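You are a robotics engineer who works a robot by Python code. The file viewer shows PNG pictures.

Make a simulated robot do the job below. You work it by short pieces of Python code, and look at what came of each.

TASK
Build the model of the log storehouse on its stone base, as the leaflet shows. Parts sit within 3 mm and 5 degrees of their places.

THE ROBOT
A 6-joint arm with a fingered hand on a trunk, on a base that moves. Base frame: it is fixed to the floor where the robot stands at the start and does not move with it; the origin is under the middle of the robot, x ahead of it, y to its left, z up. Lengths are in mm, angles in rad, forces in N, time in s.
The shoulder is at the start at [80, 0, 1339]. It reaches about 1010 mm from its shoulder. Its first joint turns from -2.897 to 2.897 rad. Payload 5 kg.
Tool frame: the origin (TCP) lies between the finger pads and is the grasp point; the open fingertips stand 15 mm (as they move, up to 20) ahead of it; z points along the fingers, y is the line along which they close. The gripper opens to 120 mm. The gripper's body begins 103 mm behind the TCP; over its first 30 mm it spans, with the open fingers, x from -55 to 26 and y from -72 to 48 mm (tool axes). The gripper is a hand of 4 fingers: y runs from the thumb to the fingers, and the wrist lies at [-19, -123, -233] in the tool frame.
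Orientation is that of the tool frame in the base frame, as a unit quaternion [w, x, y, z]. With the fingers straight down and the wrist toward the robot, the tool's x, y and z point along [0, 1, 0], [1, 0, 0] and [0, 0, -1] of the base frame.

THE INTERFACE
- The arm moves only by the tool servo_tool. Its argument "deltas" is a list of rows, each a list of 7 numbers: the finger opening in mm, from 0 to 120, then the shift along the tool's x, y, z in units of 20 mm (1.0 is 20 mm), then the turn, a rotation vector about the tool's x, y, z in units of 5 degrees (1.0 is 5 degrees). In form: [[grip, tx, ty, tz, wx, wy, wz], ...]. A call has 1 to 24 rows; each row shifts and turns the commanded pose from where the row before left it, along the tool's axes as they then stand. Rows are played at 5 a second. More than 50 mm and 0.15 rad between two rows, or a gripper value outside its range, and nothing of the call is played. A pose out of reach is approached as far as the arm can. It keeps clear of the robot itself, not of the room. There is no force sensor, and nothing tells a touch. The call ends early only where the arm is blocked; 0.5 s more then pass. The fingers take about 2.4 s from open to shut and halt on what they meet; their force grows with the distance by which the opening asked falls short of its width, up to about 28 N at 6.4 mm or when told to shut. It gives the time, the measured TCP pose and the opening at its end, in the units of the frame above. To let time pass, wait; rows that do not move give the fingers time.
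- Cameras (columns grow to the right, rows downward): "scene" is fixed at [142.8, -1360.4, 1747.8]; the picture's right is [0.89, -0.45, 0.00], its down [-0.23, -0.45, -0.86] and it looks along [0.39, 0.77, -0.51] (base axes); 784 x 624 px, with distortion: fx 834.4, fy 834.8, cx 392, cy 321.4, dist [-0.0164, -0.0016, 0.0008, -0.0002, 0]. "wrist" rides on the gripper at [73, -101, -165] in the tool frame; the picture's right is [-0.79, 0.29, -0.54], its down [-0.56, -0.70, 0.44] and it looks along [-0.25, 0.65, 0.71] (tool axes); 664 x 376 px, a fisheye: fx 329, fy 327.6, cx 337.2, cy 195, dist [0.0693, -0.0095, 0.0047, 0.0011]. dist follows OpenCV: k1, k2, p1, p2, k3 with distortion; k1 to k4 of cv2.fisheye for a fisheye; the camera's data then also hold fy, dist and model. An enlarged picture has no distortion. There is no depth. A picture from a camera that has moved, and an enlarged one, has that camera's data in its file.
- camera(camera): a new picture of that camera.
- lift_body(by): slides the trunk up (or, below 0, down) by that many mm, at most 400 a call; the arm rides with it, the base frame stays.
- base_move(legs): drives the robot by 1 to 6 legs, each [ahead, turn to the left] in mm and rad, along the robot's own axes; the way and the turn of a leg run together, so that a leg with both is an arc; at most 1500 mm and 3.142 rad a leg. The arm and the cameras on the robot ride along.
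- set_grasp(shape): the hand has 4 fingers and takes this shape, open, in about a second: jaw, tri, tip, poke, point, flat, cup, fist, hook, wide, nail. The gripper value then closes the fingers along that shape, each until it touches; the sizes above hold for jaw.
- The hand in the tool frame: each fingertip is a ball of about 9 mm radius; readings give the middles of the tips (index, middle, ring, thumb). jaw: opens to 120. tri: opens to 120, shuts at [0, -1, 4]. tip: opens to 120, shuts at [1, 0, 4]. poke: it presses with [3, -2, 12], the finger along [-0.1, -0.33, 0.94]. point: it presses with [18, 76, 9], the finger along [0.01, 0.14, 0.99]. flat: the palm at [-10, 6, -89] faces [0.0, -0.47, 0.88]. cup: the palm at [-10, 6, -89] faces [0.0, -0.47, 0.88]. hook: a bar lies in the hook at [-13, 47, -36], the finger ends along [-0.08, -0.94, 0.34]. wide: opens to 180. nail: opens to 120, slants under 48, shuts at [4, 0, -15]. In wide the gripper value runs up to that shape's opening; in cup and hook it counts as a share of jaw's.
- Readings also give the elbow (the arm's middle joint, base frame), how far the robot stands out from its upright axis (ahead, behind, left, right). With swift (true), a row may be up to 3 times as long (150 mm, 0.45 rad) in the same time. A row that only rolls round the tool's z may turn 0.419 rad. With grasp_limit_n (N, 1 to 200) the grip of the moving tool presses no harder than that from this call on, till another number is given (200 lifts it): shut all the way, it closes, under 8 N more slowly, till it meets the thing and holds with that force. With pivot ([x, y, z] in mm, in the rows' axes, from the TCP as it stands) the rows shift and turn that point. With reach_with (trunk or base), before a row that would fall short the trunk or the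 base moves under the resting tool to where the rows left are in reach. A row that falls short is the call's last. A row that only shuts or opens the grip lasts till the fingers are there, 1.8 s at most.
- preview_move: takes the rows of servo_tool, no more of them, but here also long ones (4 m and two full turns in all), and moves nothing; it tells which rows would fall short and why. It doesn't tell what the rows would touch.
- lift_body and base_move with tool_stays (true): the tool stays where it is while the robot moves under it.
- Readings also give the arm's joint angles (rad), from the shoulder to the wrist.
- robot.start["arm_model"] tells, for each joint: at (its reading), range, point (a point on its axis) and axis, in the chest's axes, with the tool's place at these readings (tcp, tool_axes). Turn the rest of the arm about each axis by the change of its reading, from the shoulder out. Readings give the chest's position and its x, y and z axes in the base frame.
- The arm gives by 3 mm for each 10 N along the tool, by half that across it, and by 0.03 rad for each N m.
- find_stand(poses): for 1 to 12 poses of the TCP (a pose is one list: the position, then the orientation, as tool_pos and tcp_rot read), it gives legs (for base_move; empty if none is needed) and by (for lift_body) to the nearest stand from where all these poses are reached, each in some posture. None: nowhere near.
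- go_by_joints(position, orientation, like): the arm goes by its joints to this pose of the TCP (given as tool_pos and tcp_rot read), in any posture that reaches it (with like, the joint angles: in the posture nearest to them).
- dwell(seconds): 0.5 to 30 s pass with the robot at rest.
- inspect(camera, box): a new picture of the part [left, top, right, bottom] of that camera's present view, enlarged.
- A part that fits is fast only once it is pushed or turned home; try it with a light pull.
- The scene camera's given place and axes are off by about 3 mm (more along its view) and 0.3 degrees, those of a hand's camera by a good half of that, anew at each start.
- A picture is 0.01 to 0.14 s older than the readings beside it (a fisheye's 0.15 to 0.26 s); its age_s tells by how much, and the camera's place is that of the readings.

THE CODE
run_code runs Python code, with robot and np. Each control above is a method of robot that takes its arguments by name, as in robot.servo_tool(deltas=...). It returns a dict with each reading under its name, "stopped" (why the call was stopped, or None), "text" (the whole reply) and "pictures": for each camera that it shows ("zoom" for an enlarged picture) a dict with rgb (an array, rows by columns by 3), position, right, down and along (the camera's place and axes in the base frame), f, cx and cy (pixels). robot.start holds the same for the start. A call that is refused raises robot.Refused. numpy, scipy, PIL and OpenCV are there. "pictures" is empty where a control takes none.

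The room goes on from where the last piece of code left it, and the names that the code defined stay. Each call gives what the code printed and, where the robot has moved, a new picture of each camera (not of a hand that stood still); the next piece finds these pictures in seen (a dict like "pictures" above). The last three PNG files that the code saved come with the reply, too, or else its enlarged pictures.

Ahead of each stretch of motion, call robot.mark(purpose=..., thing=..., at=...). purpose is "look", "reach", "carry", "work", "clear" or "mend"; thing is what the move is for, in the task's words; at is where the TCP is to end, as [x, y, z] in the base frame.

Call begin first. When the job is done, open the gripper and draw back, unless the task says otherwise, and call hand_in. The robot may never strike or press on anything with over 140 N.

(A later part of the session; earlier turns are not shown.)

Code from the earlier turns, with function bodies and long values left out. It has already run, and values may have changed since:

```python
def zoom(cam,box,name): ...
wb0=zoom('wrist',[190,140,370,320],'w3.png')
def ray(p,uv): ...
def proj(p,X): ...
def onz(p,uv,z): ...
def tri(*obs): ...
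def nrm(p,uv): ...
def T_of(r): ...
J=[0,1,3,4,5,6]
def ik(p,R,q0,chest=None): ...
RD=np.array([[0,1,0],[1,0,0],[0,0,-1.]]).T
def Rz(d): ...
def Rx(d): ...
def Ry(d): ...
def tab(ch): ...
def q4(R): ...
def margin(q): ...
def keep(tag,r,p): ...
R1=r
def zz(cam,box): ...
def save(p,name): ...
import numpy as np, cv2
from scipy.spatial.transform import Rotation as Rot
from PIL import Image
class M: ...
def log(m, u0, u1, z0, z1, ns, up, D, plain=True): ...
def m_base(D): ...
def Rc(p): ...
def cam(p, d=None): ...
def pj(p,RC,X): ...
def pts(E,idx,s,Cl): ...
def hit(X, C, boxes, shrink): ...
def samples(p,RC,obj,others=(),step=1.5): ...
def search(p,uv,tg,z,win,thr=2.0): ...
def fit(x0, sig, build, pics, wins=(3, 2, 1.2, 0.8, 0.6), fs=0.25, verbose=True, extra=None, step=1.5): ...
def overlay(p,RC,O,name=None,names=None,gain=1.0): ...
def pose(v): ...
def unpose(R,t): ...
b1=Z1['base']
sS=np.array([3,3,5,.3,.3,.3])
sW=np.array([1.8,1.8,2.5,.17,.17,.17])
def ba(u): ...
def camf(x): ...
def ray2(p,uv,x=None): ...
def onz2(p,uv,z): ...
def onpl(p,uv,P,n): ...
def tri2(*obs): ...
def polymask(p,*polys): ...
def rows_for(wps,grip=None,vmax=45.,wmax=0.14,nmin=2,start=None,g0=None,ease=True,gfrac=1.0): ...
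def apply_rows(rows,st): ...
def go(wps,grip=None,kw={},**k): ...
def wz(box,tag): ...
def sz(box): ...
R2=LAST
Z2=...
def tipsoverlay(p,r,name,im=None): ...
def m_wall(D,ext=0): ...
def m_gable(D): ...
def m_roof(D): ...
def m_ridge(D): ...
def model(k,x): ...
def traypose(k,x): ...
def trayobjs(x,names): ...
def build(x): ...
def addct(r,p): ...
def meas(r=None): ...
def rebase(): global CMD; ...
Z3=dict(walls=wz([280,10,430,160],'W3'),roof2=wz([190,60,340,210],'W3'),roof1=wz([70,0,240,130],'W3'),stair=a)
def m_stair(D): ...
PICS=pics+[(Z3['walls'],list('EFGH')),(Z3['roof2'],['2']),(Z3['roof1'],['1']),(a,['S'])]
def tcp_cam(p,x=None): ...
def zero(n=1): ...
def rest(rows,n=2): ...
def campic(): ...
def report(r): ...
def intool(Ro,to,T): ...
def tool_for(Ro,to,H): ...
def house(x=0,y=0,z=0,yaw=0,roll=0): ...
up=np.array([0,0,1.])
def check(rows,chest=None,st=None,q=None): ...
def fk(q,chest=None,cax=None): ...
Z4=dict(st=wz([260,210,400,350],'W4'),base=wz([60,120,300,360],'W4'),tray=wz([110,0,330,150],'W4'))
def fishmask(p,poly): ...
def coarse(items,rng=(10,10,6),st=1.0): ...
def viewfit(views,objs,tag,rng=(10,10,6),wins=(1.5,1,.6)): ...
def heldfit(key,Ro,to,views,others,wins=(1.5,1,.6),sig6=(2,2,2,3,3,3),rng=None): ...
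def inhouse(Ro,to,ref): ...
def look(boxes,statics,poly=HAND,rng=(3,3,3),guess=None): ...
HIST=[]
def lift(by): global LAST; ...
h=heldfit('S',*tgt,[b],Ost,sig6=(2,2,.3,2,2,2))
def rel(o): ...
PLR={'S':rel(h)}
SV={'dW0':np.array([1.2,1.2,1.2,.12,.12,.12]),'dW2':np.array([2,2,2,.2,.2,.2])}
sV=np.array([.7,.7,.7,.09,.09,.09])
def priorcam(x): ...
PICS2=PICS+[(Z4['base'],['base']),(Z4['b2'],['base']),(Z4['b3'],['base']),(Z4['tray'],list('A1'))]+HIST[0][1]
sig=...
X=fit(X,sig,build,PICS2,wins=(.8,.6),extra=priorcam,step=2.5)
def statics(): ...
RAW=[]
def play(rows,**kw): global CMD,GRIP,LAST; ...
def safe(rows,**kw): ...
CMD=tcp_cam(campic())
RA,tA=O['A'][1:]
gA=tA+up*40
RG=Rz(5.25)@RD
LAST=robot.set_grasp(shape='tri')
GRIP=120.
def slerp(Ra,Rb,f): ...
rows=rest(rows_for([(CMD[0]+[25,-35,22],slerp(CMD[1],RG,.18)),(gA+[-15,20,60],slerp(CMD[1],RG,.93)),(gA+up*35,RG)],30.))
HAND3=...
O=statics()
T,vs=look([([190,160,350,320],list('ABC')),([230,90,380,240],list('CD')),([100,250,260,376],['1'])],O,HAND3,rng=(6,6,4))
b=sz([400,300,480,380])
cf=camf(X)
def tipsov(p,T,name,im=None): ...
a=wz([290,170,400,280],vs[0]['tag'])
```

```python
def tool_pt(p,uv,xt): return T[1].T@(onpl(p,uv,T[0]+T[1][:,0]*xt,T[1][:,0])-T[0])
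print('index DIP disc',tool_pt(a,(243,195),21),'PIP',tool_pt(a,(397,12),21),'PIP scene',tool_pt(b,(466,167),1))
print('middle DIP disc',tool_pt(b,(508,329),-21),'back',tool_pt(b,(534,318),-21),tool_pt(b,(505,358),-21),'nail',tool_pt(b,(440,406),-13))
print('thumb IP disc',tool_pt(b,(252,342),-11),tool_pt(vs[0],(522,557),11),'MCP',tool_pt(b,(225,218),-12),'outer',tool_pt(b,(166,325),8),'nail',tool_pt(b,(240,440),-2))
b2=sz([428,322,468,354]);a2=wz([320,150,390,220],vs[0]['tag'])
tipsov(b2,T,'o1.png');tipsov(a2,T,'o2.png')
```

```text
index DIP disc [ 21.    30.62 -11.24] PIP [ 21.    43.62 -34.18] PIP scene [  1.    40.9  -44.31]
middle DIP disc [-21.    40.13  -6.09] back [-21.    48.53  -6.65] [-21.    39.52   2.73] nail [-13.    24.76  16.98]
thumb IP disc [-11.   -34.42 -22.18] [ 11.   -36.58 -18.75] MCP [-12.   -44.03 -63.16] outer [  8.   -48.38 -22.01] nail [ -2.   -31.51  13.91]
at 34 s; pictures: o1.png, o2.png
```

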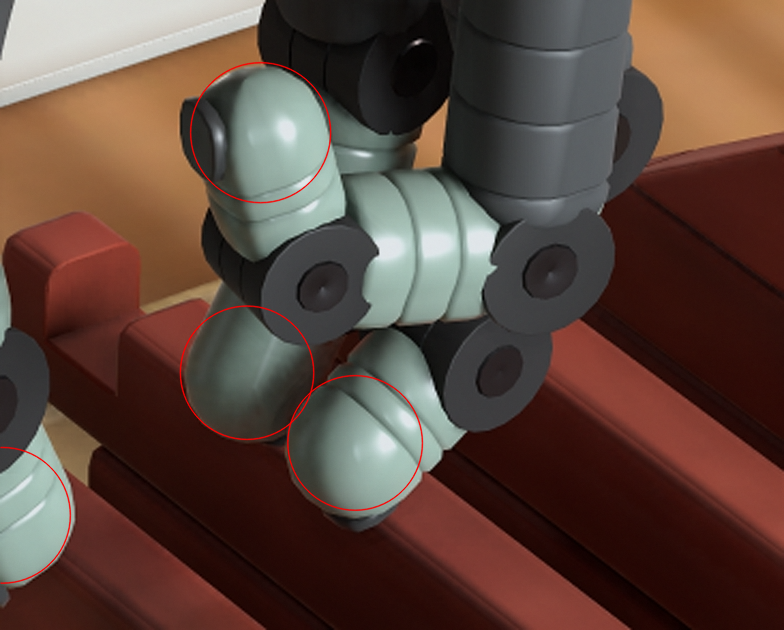

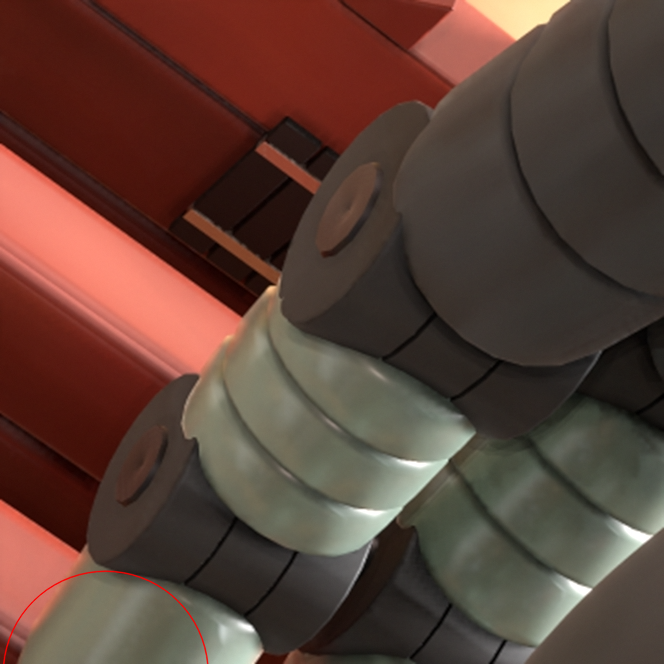

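```python
CMD=[T[0].copy(),T[1].copy()]
robot.mark(purpose='reach',thing='side wall',at=(tA+up*46).tolist())
LAST=robot.set_grasp(shape='tip');GRIP=120.
RG=Rz(5.25)@Ry(-2.5)@RD
print(RG[:,1])
rows=rows_for([(tA+up*72+RA@[0.5,0,0],RG)],22.,nmin=8,ease=False)
r=play(rows+[[22.,0,0,0,0,0,0]]*2)
T,vs=look([([190,160,350,320],list('ABC')),([230,90,380,240],list('CD')),([100,250,260,376],['1'])],O,HAND3,rng=(3,3,3))
b=sz([410,315,470,363]);a=wz([290,170,400,280],vs[0]['tag'])
tipsov(b,T,'o1.png');tipsov(a,T,'o3.png')
print('tips in wall frame',(T[0]+np.array(LAST['fingertips'])@T[1].T-tA)@RA)
```

```text
[0.99 0.09 0.04]
t 37.6 stopped None cam tcp [ 876.29 -101.51  827.32] err [ 0.43  1.59 -0.57] rot err [-0.16  0.27 -0.21] read err [1.14 2.2  0.5 ] 
  w 24.2 tips [[1.5, 18.7, 4.8], [-11.6, -4.6, -56.4], [-33.0, -7.5, -67.0], [0.1, -19.9, 3.1]] q [-0.038, 0.159, 0.0, 1.374, 0.065, -0.853, -0.106] chest [226.7, -135.8, 1504.0]
  dW11 [ 1.49  0.28  0.56  0.1   0.   -0.01] +- [0.18 0.17 0.08 0.04 0.04 0.03]
  res: W11/A:133:0.08 W11/B:116:0.06 W11/C:63:0.09 W11/C:92:0.11 W11/D:105:0.27 W11/1:43:0.11
   W11 true tcp [ 877.27 -102.75  827.75] - cmd [ 1.41  0.35 -0.15] [-0.13  0.2  -0.16] - given [ 0.98 -1.24  0.43] - reading [ 0.27 -1.85 -0.65]
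tips in wall frame [[ 20.82   1.64  67.8 ]
 [ -4.96 -11.25 128.05]
 [ -8.36 -32.61 138.56]
 [-17.83   0.38  67.96]]
at 38 s; pictures: scene, wrist, o1.png, o3.png
```

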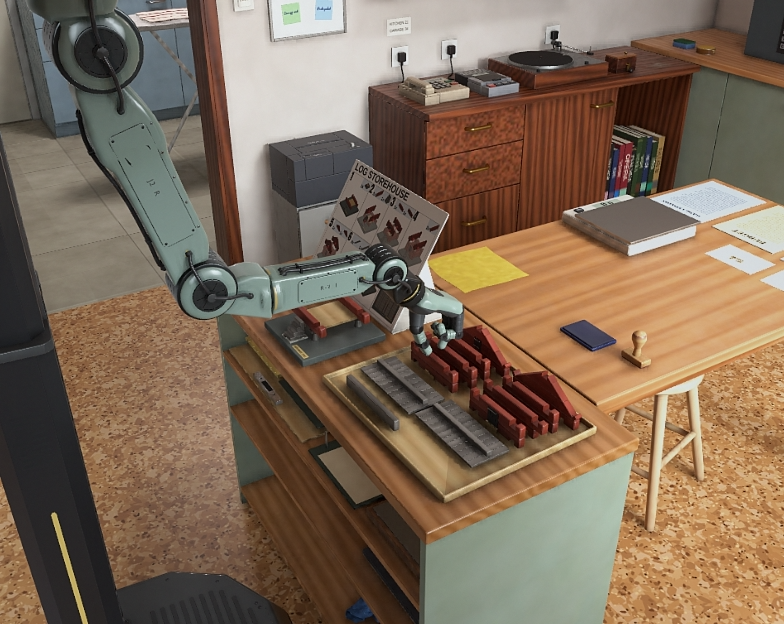

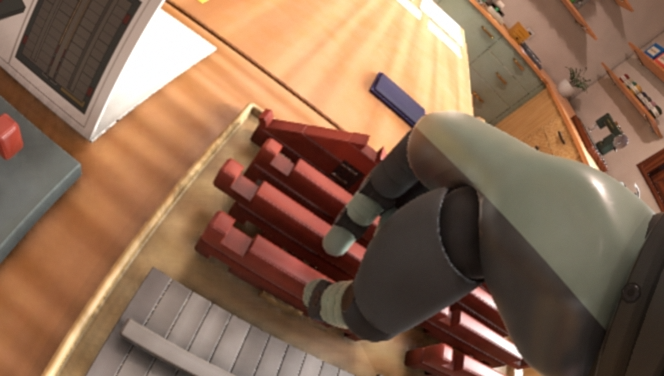

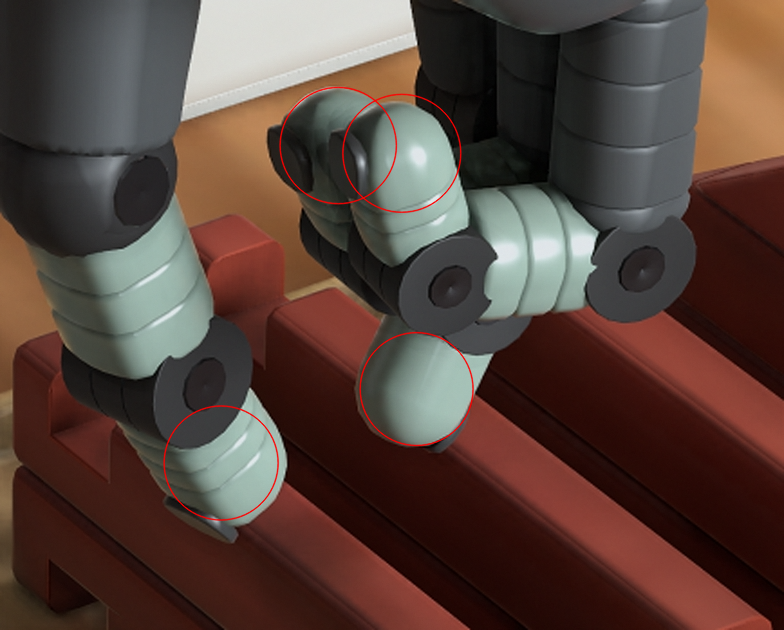

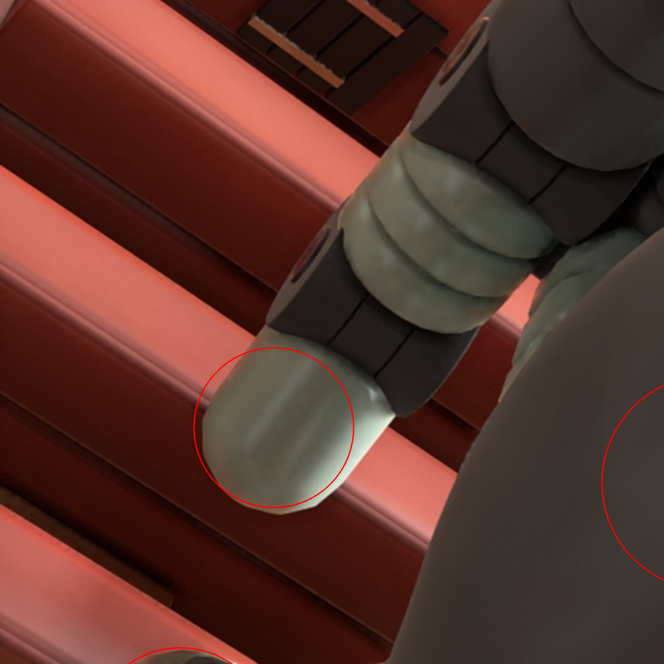

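```python
HANDT=[(320,240),(335,215),(350,193),(370,166),(406,133),(418,113),(450,106),(500,120),(560,153),(610,173),(664,208),(664,376),(560,376),(510,337),(485,292),(440,320),(385,345),(345,336),(303,318),(299,290),(310,276),(351,277),(363,250),(358,242),(345,258),(326,256)]
def tipsw(T): return T[0]+np.array(LAST['fingertips'])[[0,3]]@T[1].T
CMD=[T[0].copy(),T[1].copy()]
mid=tipsw(T).mean(0);want=tA+RA@[-0.3,0,41.]
r=play(rest(rows_for([(CMD[0]+(want-mid)*[1,1,0]-up*8,CMD[1]),(CMD[0]+want-mid,CMD[1])],vmax=12)))
T,vs=look([([190,160,350,320],list('ABC')),([230,60,380,210],list('CD')),([60,230,240,376],['1'])],O,HANDT,rng=(3,3,3))
b=sz([410,325,470,373]);cf=camf(X)
tipsov(b,T,'o1.png',overlay(b,cf(b),O));tipsov(vs[0],T,'o3.png',overlay(vs[0],cf(vs[0]),O))
print('tips in wall frame',(tipsw(T)-tA)@RA)
```

```text
t 38.9 stopped None cam tcp [ 874.27 -102.96  800.42] err [-1.3   0.96 -0.44] rot err [-0.03  0.12 -0.03] read err [0.03 0.32 0.23] 
  w 21.2 tips [[1.5, 18.7, 4.8], [-12.2, -4.0, -55.0], [-33.5, -7.6, -65.9], [0.0, -21.1, 4.2]] q [-0.035, 0.169, 0.0, 1.279, 0.073, -0.77, -0.119] chest [226.8, -135.8, 1504.0]
  dW12 [ 2.51  0.26  1.18  0.14 -0.2   0.14] +- [0.19 0.15 0.11 0.03 0.05 0.03]
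  res: W12/A:123:0.08 W12/B:68:0.13 W12/C:1:0.25 W12/C:88:0.11 W12/D:82:0.23 W12/1:44:0.13
   W12 true tcp [ 875.89 -104.34  800.6 ] - cmd [ 0.31 -0.42 -0.27] [0.25 0.11 0.05] - given [ 1.61 -1.38  0.17] - reading [ 0.29 -0.74 -0.5 ]
tips in wall frame [[ 19.29   0.22  40.62]
 [-20.51  -1.17  39.69]]
at 39 s; pictures: scene, wrist, o1.png, o3.png
```

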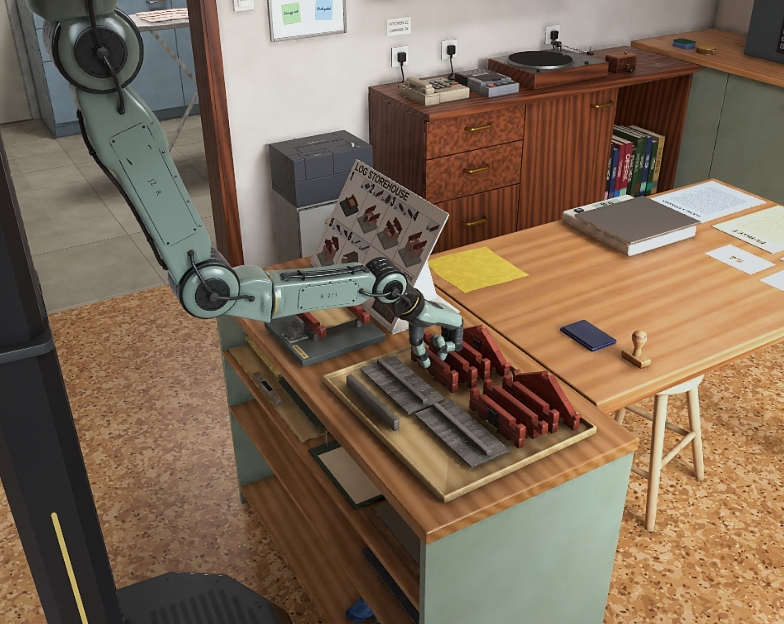

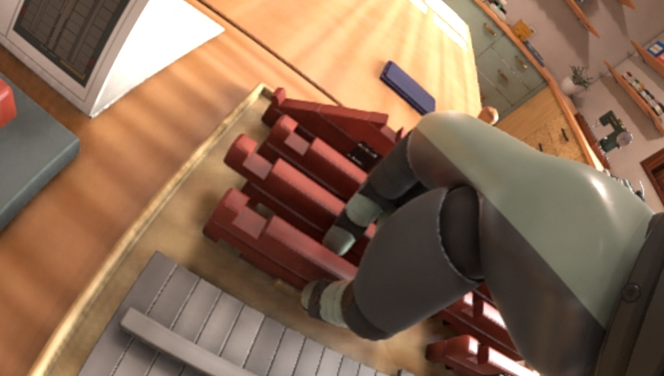

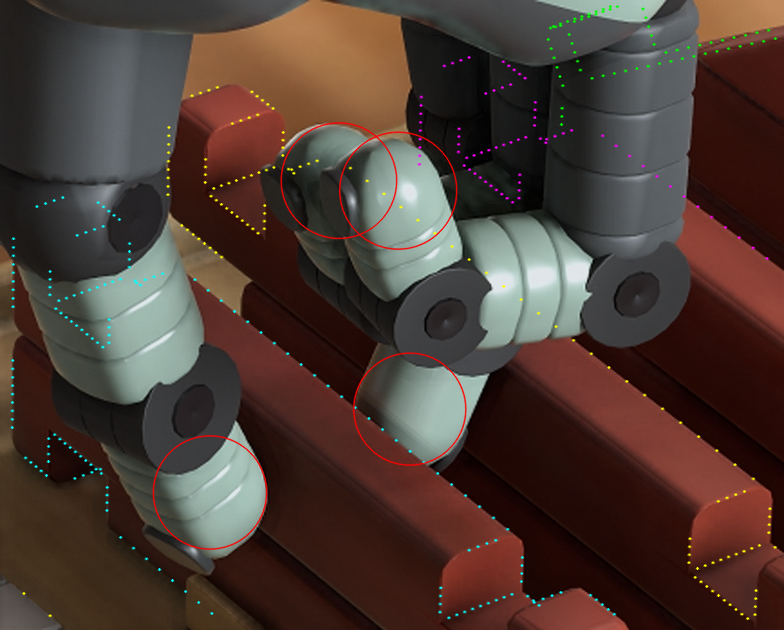

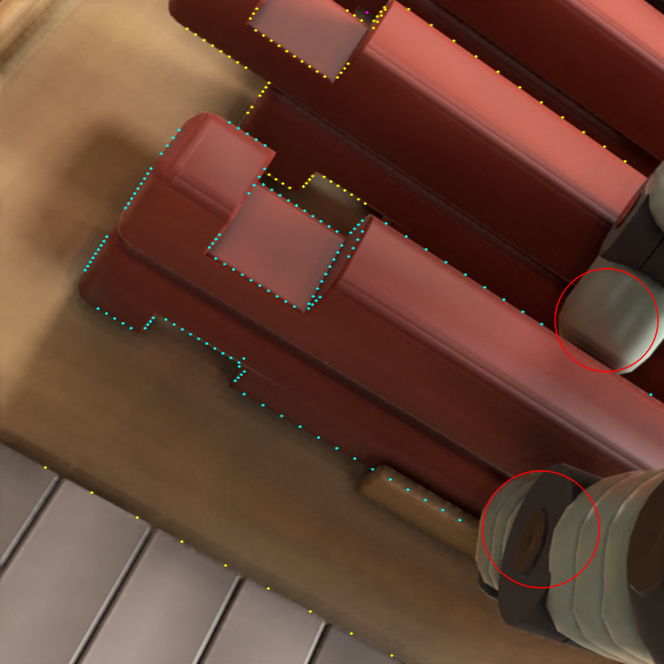

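```python
CMD=[T[0].copy(),T[1].copy()]
r=play([[0.,0,0,0,0,0,0]],grasp_limit_n=20)
Oa={k:v for k,v in O.items() if k!='A'}
T,vs=look([([190,160,350,320],list('B')),([230,60,380,210],list('CD')),([60,230,240,376],['1'])],Oa,HANDT,rng=(2,2,2))
b=sz([400,330,470,395]);cf=camf(X)
HANDC=[(318,245),(335,215),(350,193),(370,166),(406,133),(418,113),(450,106),(500,120),(560,153),(610,173),(664,208),(664,376),(560,376),(510,337),(485,292),(440,320),(385,345),(345,336),(305,315),(302,285),(315,270),(351,272),(363,250),(358,247),(345,264),(324,262)]
def scenemask(p,T,pad=13):
    # mask the hand in a scene picture by capsules in the tool frame
    segs=[((0,-16,5),(0,-30,-20),12),((0,-30,-20),(0,-42,-63),14),((0,-42,-63),(-5,-40,-120),18),((1,16,5),(2,27,-11),11),((2,27,-11),(5,40,-38),11),((5,40,-38),(8,35,-90),13)]
    for x_ in (-12,-33): segs+=[((x_,-5,-60),(x_,8,-45),11),((x_,8,-45),(x_,36,-48),11),((x_,36,-48),(x_,36,-95),13)]
    segs+=[((-15,20,-110),(-15,-60,-150),42),((-15,-60,-150),(-19,-123,-233),50)]
    mk=np.zeros(p['rgb'].shape[:2],np.uint8)
    for a_,b_,r_ in segs:
        uv,z=pj(p,camf(X)(p),T[0]+np.array([a_,b_],float)@T[1].T)
        cv2.line(mk,tuple(int(v) for v in uv[0]),tuple(int(v) for v in uv[1]),1,int(2*r_*p['f']/z[0]))
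    p['mask']=mk>0
scenemask(b,T)
h=heldfit('A',RA,tA,[vs[0],b],Oa,sig6=(1,1,1,2,2,2));O['A']=h
tipsov(b,T,'o1.png',overlay(b,cf(b),O));tipsov(vs[0],T,'o3.png',overlay(vs[0],cf(vs[0]),O))
print('tips in wall frame',(tipsw(T)-h[2])@h[1])
```

```text
t 40.2 stopped None cam tcp [ 874.18 -103.    800.25] err [-1.71  1.34 -0.35] rot err [-0.29  0.01 -0.07] read err [-0.29  0.74  0.3 ] 
  w 12.3 tips [[1.8, 14.9, 4.2], [-12.6, -5.8, -61.3], [-32.5, -8.3, -71.9], [-0.1, -14.1, 2.8]] q [-0.035, 0.169, 0.0, 1.279, 0.073, -0.77, -0.119] chest [226.8, -135.8, 1504.0]
  dW13 [ 3.01  0.22  0.9   0.08 -0.39  0.15] +- [0.29 0.21 0.13 0.05 0.07 0.04]
  res: W13/B:81:0.12 W13/C:84:0.08 W13/D:83:0.25 W13/1:44:0.16
   W13 true tcp [ 875.4  -104.31  800.47] - cmd [-0.49  0.03 -0.12] [0.09 0.16 0.05] - given [ 1.22 -1.31  0.23] - reading [-0.2  -0.71 -0.43]
  hv [-0.98 -0.17  0.49 -0.19  1.36  1.89] +- [0.08 0.04 0.05 0.04 0.11 0.06]
  res: W13/h:123:0.08 S/h:110:0.13
tips in wall frame [[ 15.     0.14  40.8 ]
 [-14.08  -0.74  40.46]]
at 40 s; pictures: scene, wrist, o1.png, o3.png
```

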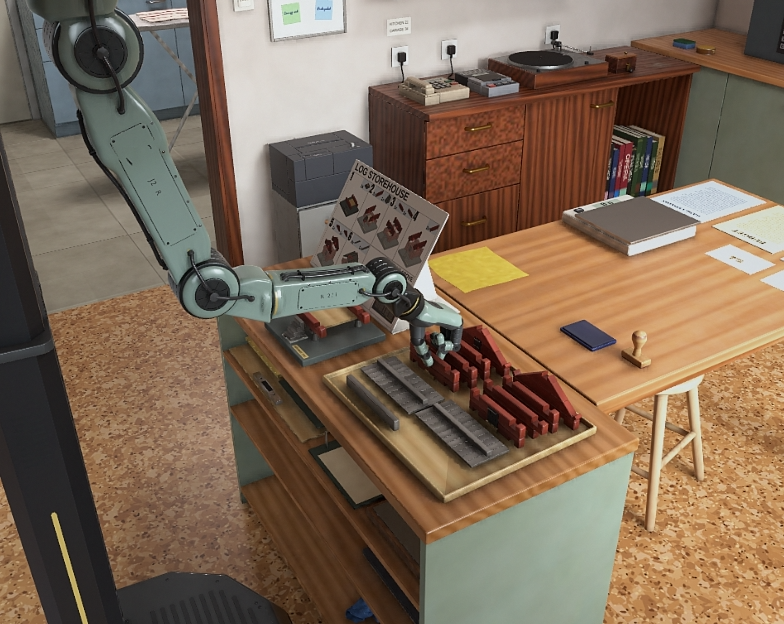

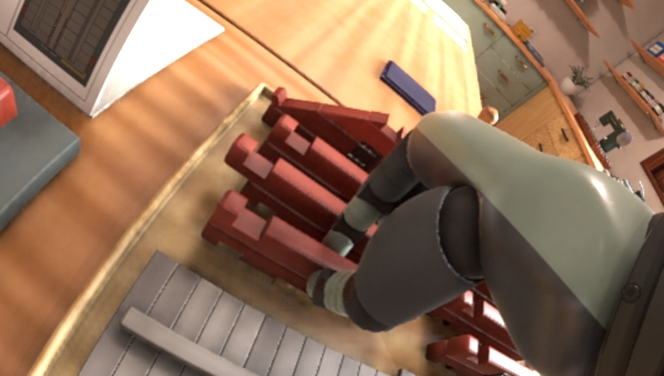

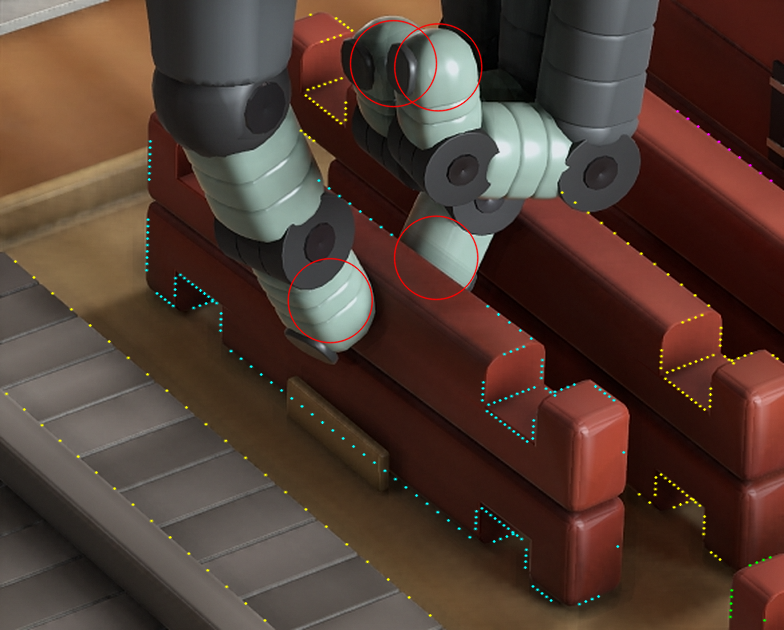

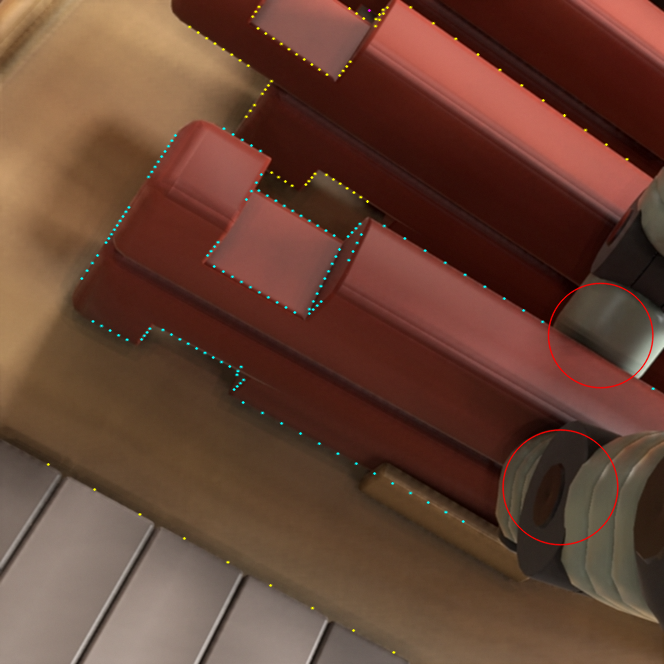

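```python
CMD=[T[0].copy(),T[1].copy()];HELD=intool(h[1],h[2],T);KEY='A'
ZW=26.2
tgt=house(0,55,ZW,90);Tp=tool_for(*tgt,HELD);print(Tp[0])
rows=rows_for([(CMD[0]+up*22,CMD[1])],vmax=11,ease=False)
rows+=rows_for([(CMD[0]+[-4,0,50],CMD[1]),(CMD[0]+[-25,25,78],slerp(CMD[1],Tp[1],.1)),(Tp[0]+[12,-45,46],slerp(CMD[1],Tp[1],.92)),(Tp[0]+up*41,Tp[1]),(Tp[0]+up*30,Tp[1])],start=apply_rows(rows,CMD),vmax=38,wmax=.125)
robot.mark(purpose='carry',thing='side wall',at=Tp[0].tolist())
r=safe(rest(rows))
```

```text
[751.38 220.83 838.09]
20 rows, margins [0.94, 0.98, 1.05, 1.03, 0.97, 0.95, 0.92, 0.9, 0.87, 0.83, 0.8, 0.77, 0.74, 0.7, 0.67, 0.67, 0.68, 0.71, 0.71, 0.71]
t 44.4 stopped None cam tcp [748.55 222.77 866.19] err [-2.83  1.94 -1.9 ] rot err [ 0.03 -0.67  0.11] read err [-1.68  0.37 -2.79] 
  w 10.9 tips [[1.7, 13.7, 5.0], [-11.0, -3.5, -70.2], [-33.1, -4.1, -77.6], [-0.1, -14.1, 2.8]] q [-0.475, 0.363, 0.0, 1.192, 0.663, -1.302, -1.274] chest [226.9, -135.6, 1504.0]
at 44 s; pictures: scene, wrist
```

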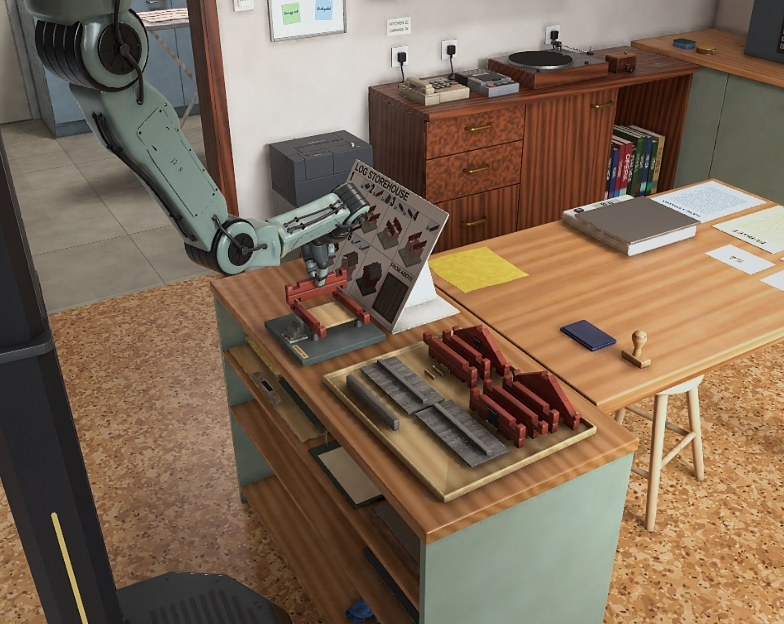

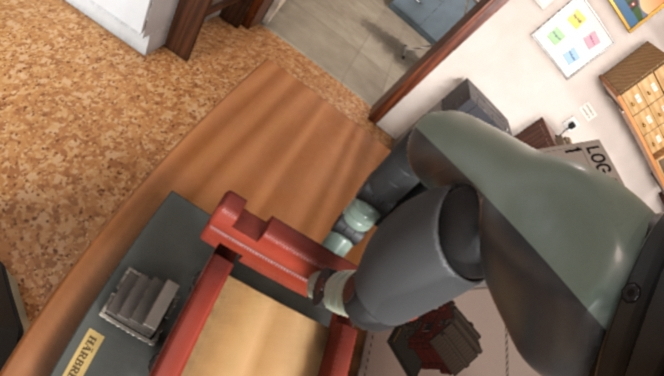

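```python
def measure(boxes,sbox,rng=(4,4,4),hr=(2,2,2),sig6=(1.5,1.5,1.5,2,2,2),show=True,poly=None,gain=1.3):
    """wrist boxes: [(box,[static names])]; first box shows the held part"""
    global T,h,vs,b,O
    O=statics();Oa={k:v for k,v in O.items() if k!=KEY}
    Og=dict(Oa);Og[KEY]=(model(KEY,X),CMD[1]@HELD[0],CMD[0]+CMD[1]@HELD[1])
    T,vs=look(boxes,Og,poly or HANDC,rng=rng)
    b=sz(sbox);scenemask(b,T)
    h=heldfit(KEY,T[1]@HELD[0],T[0]+T[1]@HELD[1],[vs[0],b],Oa,sig6=sig6,rng=hr);O[KEY]=h;cf=camf(X)
    d=inhouse(h[1],h[2],tgt);print('offset from place',d)
    Rb=house()[0];print('  ends',[Rb.T@(h[2]+h[1]@[0,u,12]-tgt[1]-tgt[0]@[0,u,12]) for u in (55,-55)])
    if show: overlay(vs[0],cf(vs[0]),O,'o1.png',gain=gain);overlay(b,cf(b),O,'o2.png',gain=gain)
    return d
BXL=[([180,175,340,335],['base']),([60,180,250,376],['base']),([200,260,380,376],['base'])];SBL=[278,258,362,325]
d=measure(BXL,SBL)
```

```text
dW14 [ 1.43  1.63 -0.76 -0.04 -0.15  0.02] +- [0.27 0.28 0.19 0.07 0.06 0.04]
  res: W14/base:68:0.07 W14/base:223:0.13 W14/base:67:0.08
   W14 true tcp [750.11 221.34 866.39] - cmd [-1.28  0.51 -1.7 ] [-0.08 -0.57  0.15] - given [ 1.56 -1.43  0.2 ] - reading [0.41 0.14 1.09]
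  hv [-0.03  0.27 -0.34 -0.08  0.19  0.69] +- [0.03 0.07 0.05 0.1  0.03 0.04]
  res: W14/h:121:0.06 S/h:224:0.11
offset from place [-0.86  0.28 27.95 -0.19 -0.36  0.83]
  ends [array([-0.93, -0.48, 27.61]), array([-0.94,  1.12, 28.29])]
at 44 s; pictures: o1.png, o2.png
```

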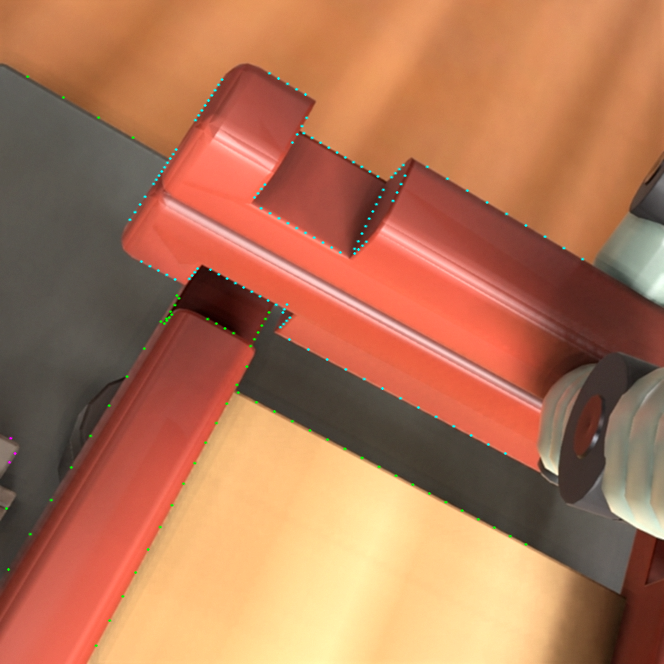

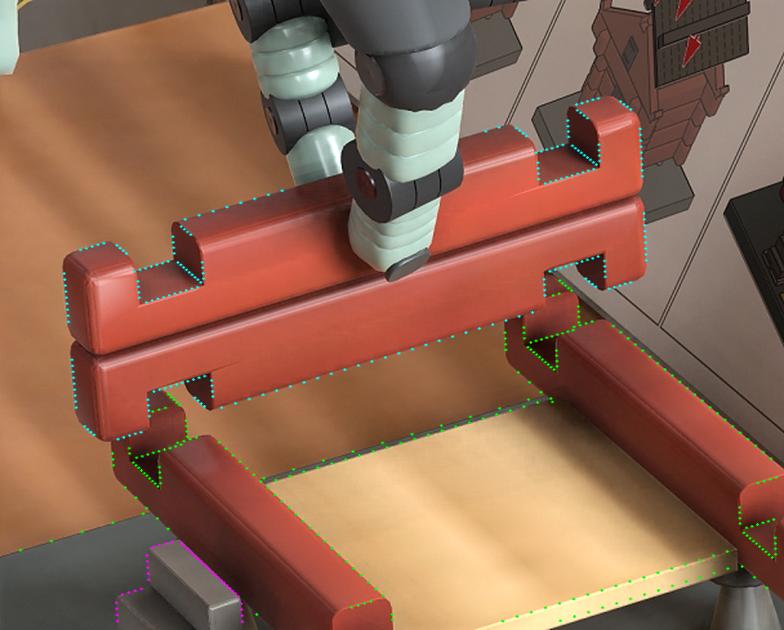

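```python
def toward(dz,gain=1.0,vmax=8,first=2.,bias=(0,0,0),rot=True,dirn=None):
    """correct the held part's pose at once and lower it to dz above its place"""
    global CMD,HELD
    CMD=[T[0].copy(),T[1].copy()];HELD=intool(h[1],h[2],T);n=up if dirn is None else dirn
    Rt=tgt[0] if rot else h[1]
    Tq=tool_for(Rt,tgt[1]+house()[0]@np.array(bias,float),HELD);z0=(h[2]-tgt[1])@n
    rows=rows_for([(Tq[0]+n*max(z0-first,dz),Tq[1])],nmin=1,ease=False)
    if z0-first>dz+.01: rows+=rows_for([(Tq[0]+n*dz,Tq[1])],vmax=vmax,start=apply_rows(rows,CMD),ease=False)
    return play(rest(rows))
toward(14.5,vmax=6)
d=measure(BXL,SBL,rng=(2,2,2),hr=None,sig6=(1,1,1,1,1,1))
```

```text
t 45.6 stopped None cam tcp [747.89 221.84 853.05] err [-3.39  0.84  0.12] rot err [ 0.29  0.4  -0.04] read err [-0.57  0.1   0.27] 
  w 10.9 tips [[1.7, 13.7, 5.0], [-11.0, -3.5, -70.2], [-33.1, -4.1, -77.6], [-0.1, -14.1, 2.8]] q [-0.469, 0.372, 0.0, 1.134, 0.681, -1.265, -1.292] chest [226.9, -135.6, 1504.0]
  dW15 [ 1.8   2.16  0.3  -0.04 -0.05  0.  ] +- [0.24 0.26 0.17 0.06 0.06 0.03]
  res: W15/base:61:0.07 W15/base:210:0.16 W15/base:56:0.08
   W15 true tcp [750.54 220.99 852.63] - cmd [-0.73 -0.01 -0.3 ] [ 0.23  0.43 -0.04] - given [ 2.66 -0.85 -0.42] - reading [-0.16 -0.11 -0.57]
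  hv [ 0.03 -0.44  0.6   0.14 -0.02 -0.16] +- [0.03 0.07 0.05 0.1  0.04 0.04]
  res: W15/h:118:0.06 S/h:201:0.10
offset from place [-1.05 -0.19 14.81  0.4   0.38 -0.2 ]
  ends [array([-0.97, -0.09, 15.17]), array([-0.98, -0.46, 14.45])]
at 46 s; pictures: scene, wrist, o1.png, o2.png
```

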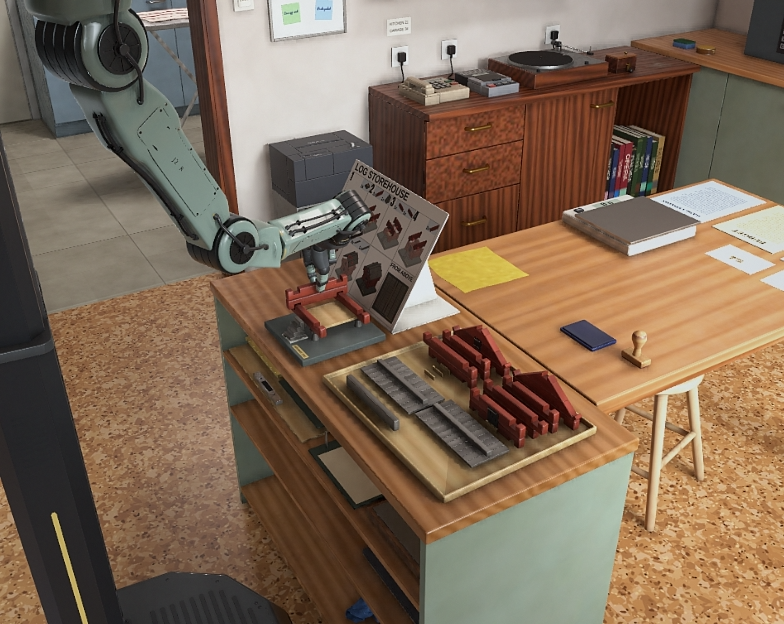

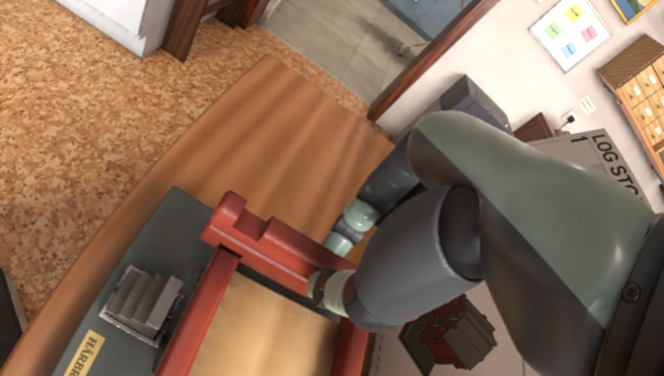

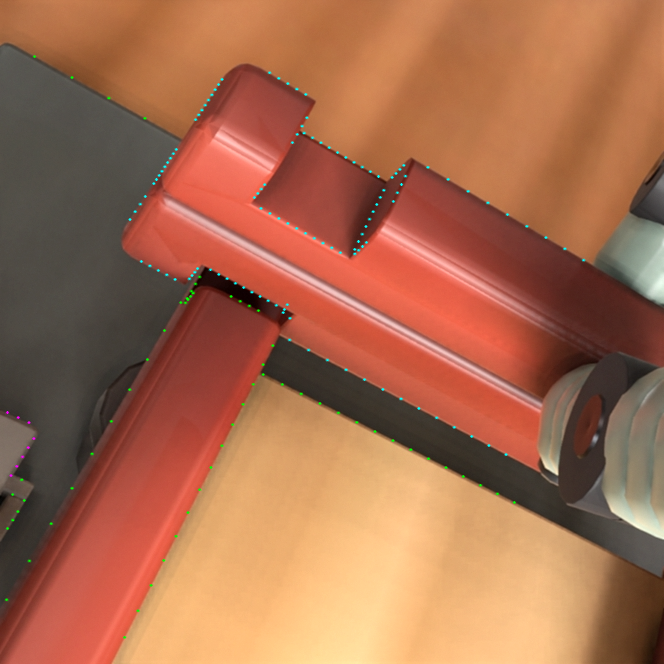

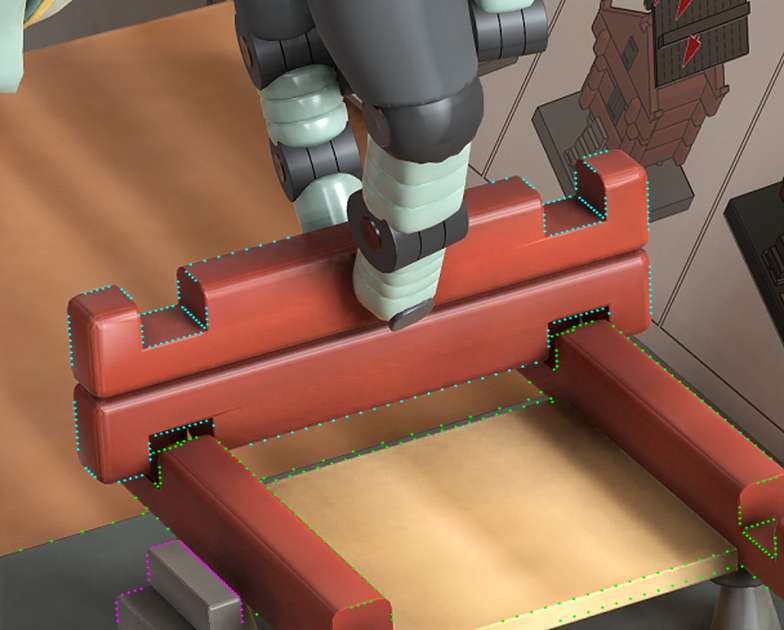

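```python
np.set_printoptions(precision=2,suppress=True,linewidth=170)
def analyze(i0=1):
    for i in range(i0,len(RAW)):
        c0,rows,r=RAW[i];qb=np.array(RAW[i-1][2]['joint angles']);ch=r['chest position']
        st=list(fk(qb,ch)[:2]);q=qb.copy();qs=[q]
        for r_ in rows:
            st=apply_rows([r_],st);q,e=ik(st[0],st[1],q,ch);qs.append(q)
        qs=np.array(qs)[:,J];dq=np.diff(qs,axis=0);mv=[d for d in dq if np.abs(d).max()>1e-4]
        print(i,'asked',(qs[-1]-qs[0])*1e3,'last',(mv[-1]*1e3).round(1) if mv else 0,'miss',((np.array(r['joint angles'])[J]-qs[-1])*1e3).round(1))
analyze()
```

```text
1 asked [  4.41 -17.04   0.32   9.13  59.8  -13.75] last [ 0.6 -2.1 -0.1  1.2  7.6 -1.8] miss [-2.4  5.  -5.3 -5.1 -3.8  5.8]
2 asked [  2.65   9.22 -92.14   7.72  82.54 -11.5 ] last [  0.    2.  -12.2   0.8  10.2  -1.1] miss [ 0.3  0.8 -2.9  0.3  0.5 -1.5]
3 asked [0. 0. 0. 0. 0. 0.] last 0 miss [0. 0. 0. 0. 0. 0.]
4 asked [ -439.02   200.24   -99.76   590.51  -533.9  -1148.65] last [  0.1   3.6 -36.6   5.3  26.  -21.1] miss [-1.  -6.2 12.8 -0.5  1.9 -6.4]
5 asked [  2.91   6.42 -51.22  10.42  38.6  -16.58] last [  0.    2.8 -21.4   3.6  14.5 -12.1] miss [ 3.1  2.6 -6.8  7.6 -1.6 -1.4]
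at 46 s; pictures: none, as the robot has not moved
```

```python
toward(9.5,vmax=2.5,first=1.,rot=False)
d=measure(BXL,SBL,rng=(2,2,3),hr=None,sig6=(1,1,1,1,2,1))
```

```text
t 46.8 stopped None cam tcp [748.4 220.7 847.3] err [-3.18 -0.56 -0.03] rot err [ 0.02 -0.04 -0.03] read err [-0.28  1.04 -0.32] 
  w 10.9 tips [[1.7, 13.7, 5.0], [-11.0, -3.5, -70.2], [-33.1, -4.1, -77.6], [0.8, -14.2, 3.2]] q [-0.469, 0.377, 0.0, 1.11, 0.684, -1.25, -1.306] chest [226.8, -135.7, 1504.0]
  dW16 [ 2.76  1.29  0.99 -0.02 -0.02  0.01] +- [0.23 0.25 0.16 0.06 0.06 0.03]
  res: W16/base:59:0.09 W16/base:209:0.15 W16/base:53:0.09
   W16 true tcp [751.5  221.26 847.46] - cmd [-0.07  0.    0.14] [-0.   -0.03 -0.04] - given [3.1  0.56 0.17] - reading [ 0.2  -1.04  0.46]
  hv [-0.46  0.52 -0.73  0.04  0.18 -0.74] +- [0.03 0.08 0.06 0.11 0.04 0.04]
  res: W16/h:110:0.07 S/h:180:0.08
offset from place [-0.46  0.56  8.91  0.46  0.52 -0.97]
  ends [array([-0.35,  1.39,  9.41]), array([-0.37, -0.47,  8.41])]
at 47 s; pictures: scene, wrist, o1.png, o2.png
```

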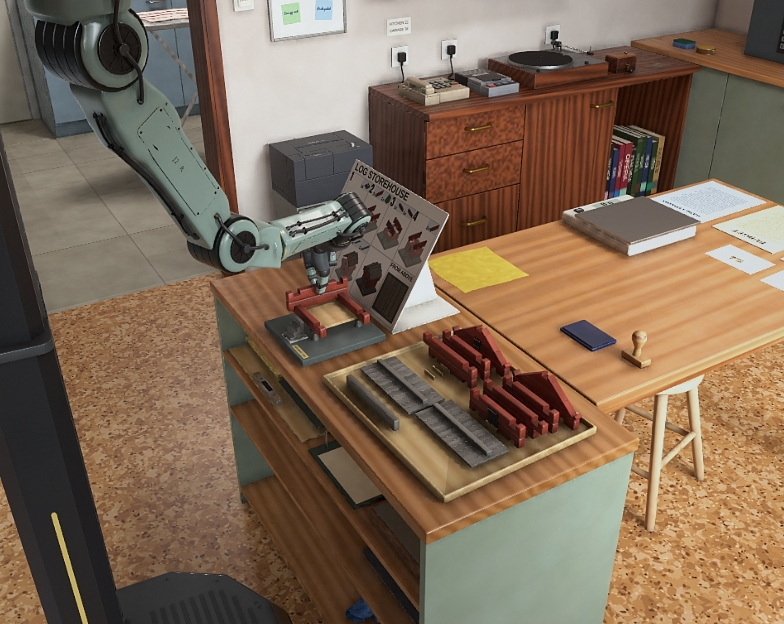

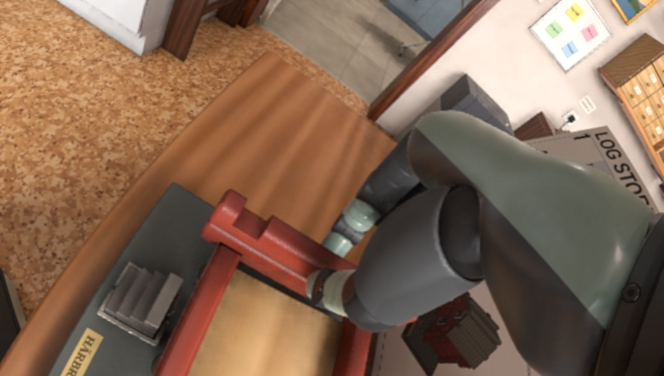

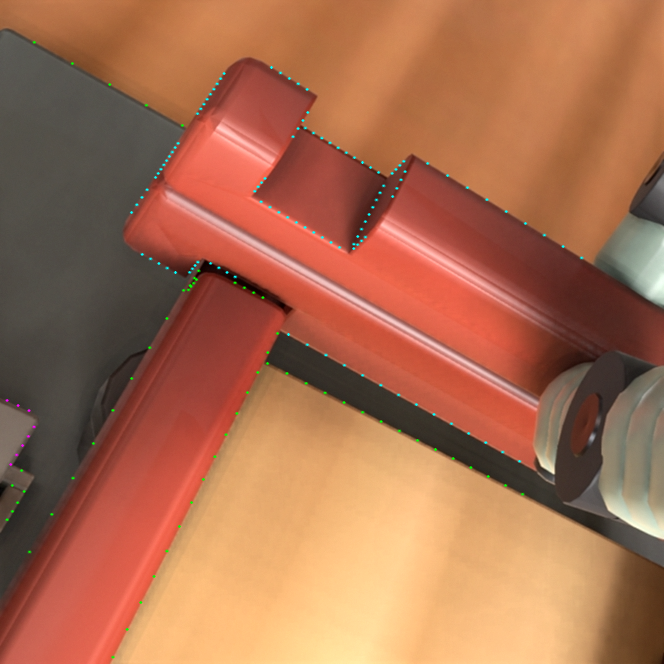

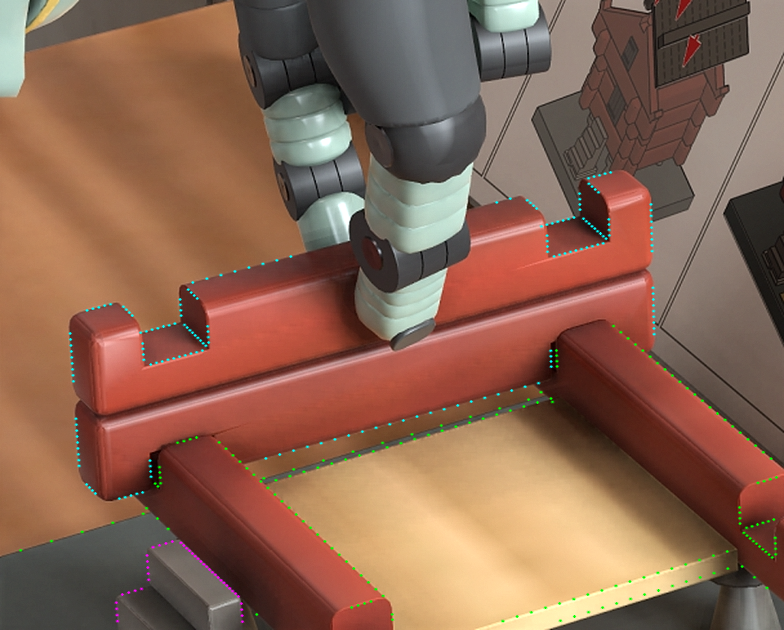

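```python
CMD=[T[0].copy(),T[1].copy()];HELD=intool(h[1],h[2],T)
r=play(rest(rows_for([(CMD[0]+[0.2,-0.3,-9.6],CMD[1])],vmax=3.3,ease=False)))
d=measure(BXL,SBL,rng=(2,2,3),hr=None,sig6=(1,1,1,1,2,1))
```

```text
t 47.8 stopped None cam tcp [747.55 221.1  837.49] err [-4.15  0.14 -0.37] rot err [-0.03 -0.09  0.04] read err [-0.1  -0.06  0.24] 
  w 10.9 tips [[1.7, 13.7, 5.0], [-11.0, -3.5, -70.2], [-33.1, -4.1, -77.6], [1.0, -14.0, 3.3]] q [-0.469, 0.382, 0.0, 1.072, 0.691, -1.225, -1.326] chest [226.6, -135.9, 1504.0]
  dW17 [ 3.54  2.    0.65  0.03 -0.06  0.06] +- [0.22 0.23 0.15 0.06 0.06 0.03]
  res: W17/base:65:0.08 W17/base:206:0.15 W17/base:53:0.07
   W17 true tcp [751.37 221.28 837.93] - cmd [-0.33  0.32  0.07] [-0.02 -0.01  0.05] - given [3.82 0.18 0.44] - reading [-0.23  0.38 -0.17]
  hv [ 0.34 -0.31  0.28 -0.34 -0.45  0.59] +- [0.03 0.09 0.06 0.12 0.04 0.05]
  res: W17/h:99:0.09 S/h:154:0.09
offset from place [-0.28  0.24 -0.33  0.06  0.09 -0.34]
  ends [array([-0.26,  0.54, -0.25]), array([-0.26, -0.1 , -0.42])]
at 48 s; pictures: scene, wrist, o1.png, o2.png
```

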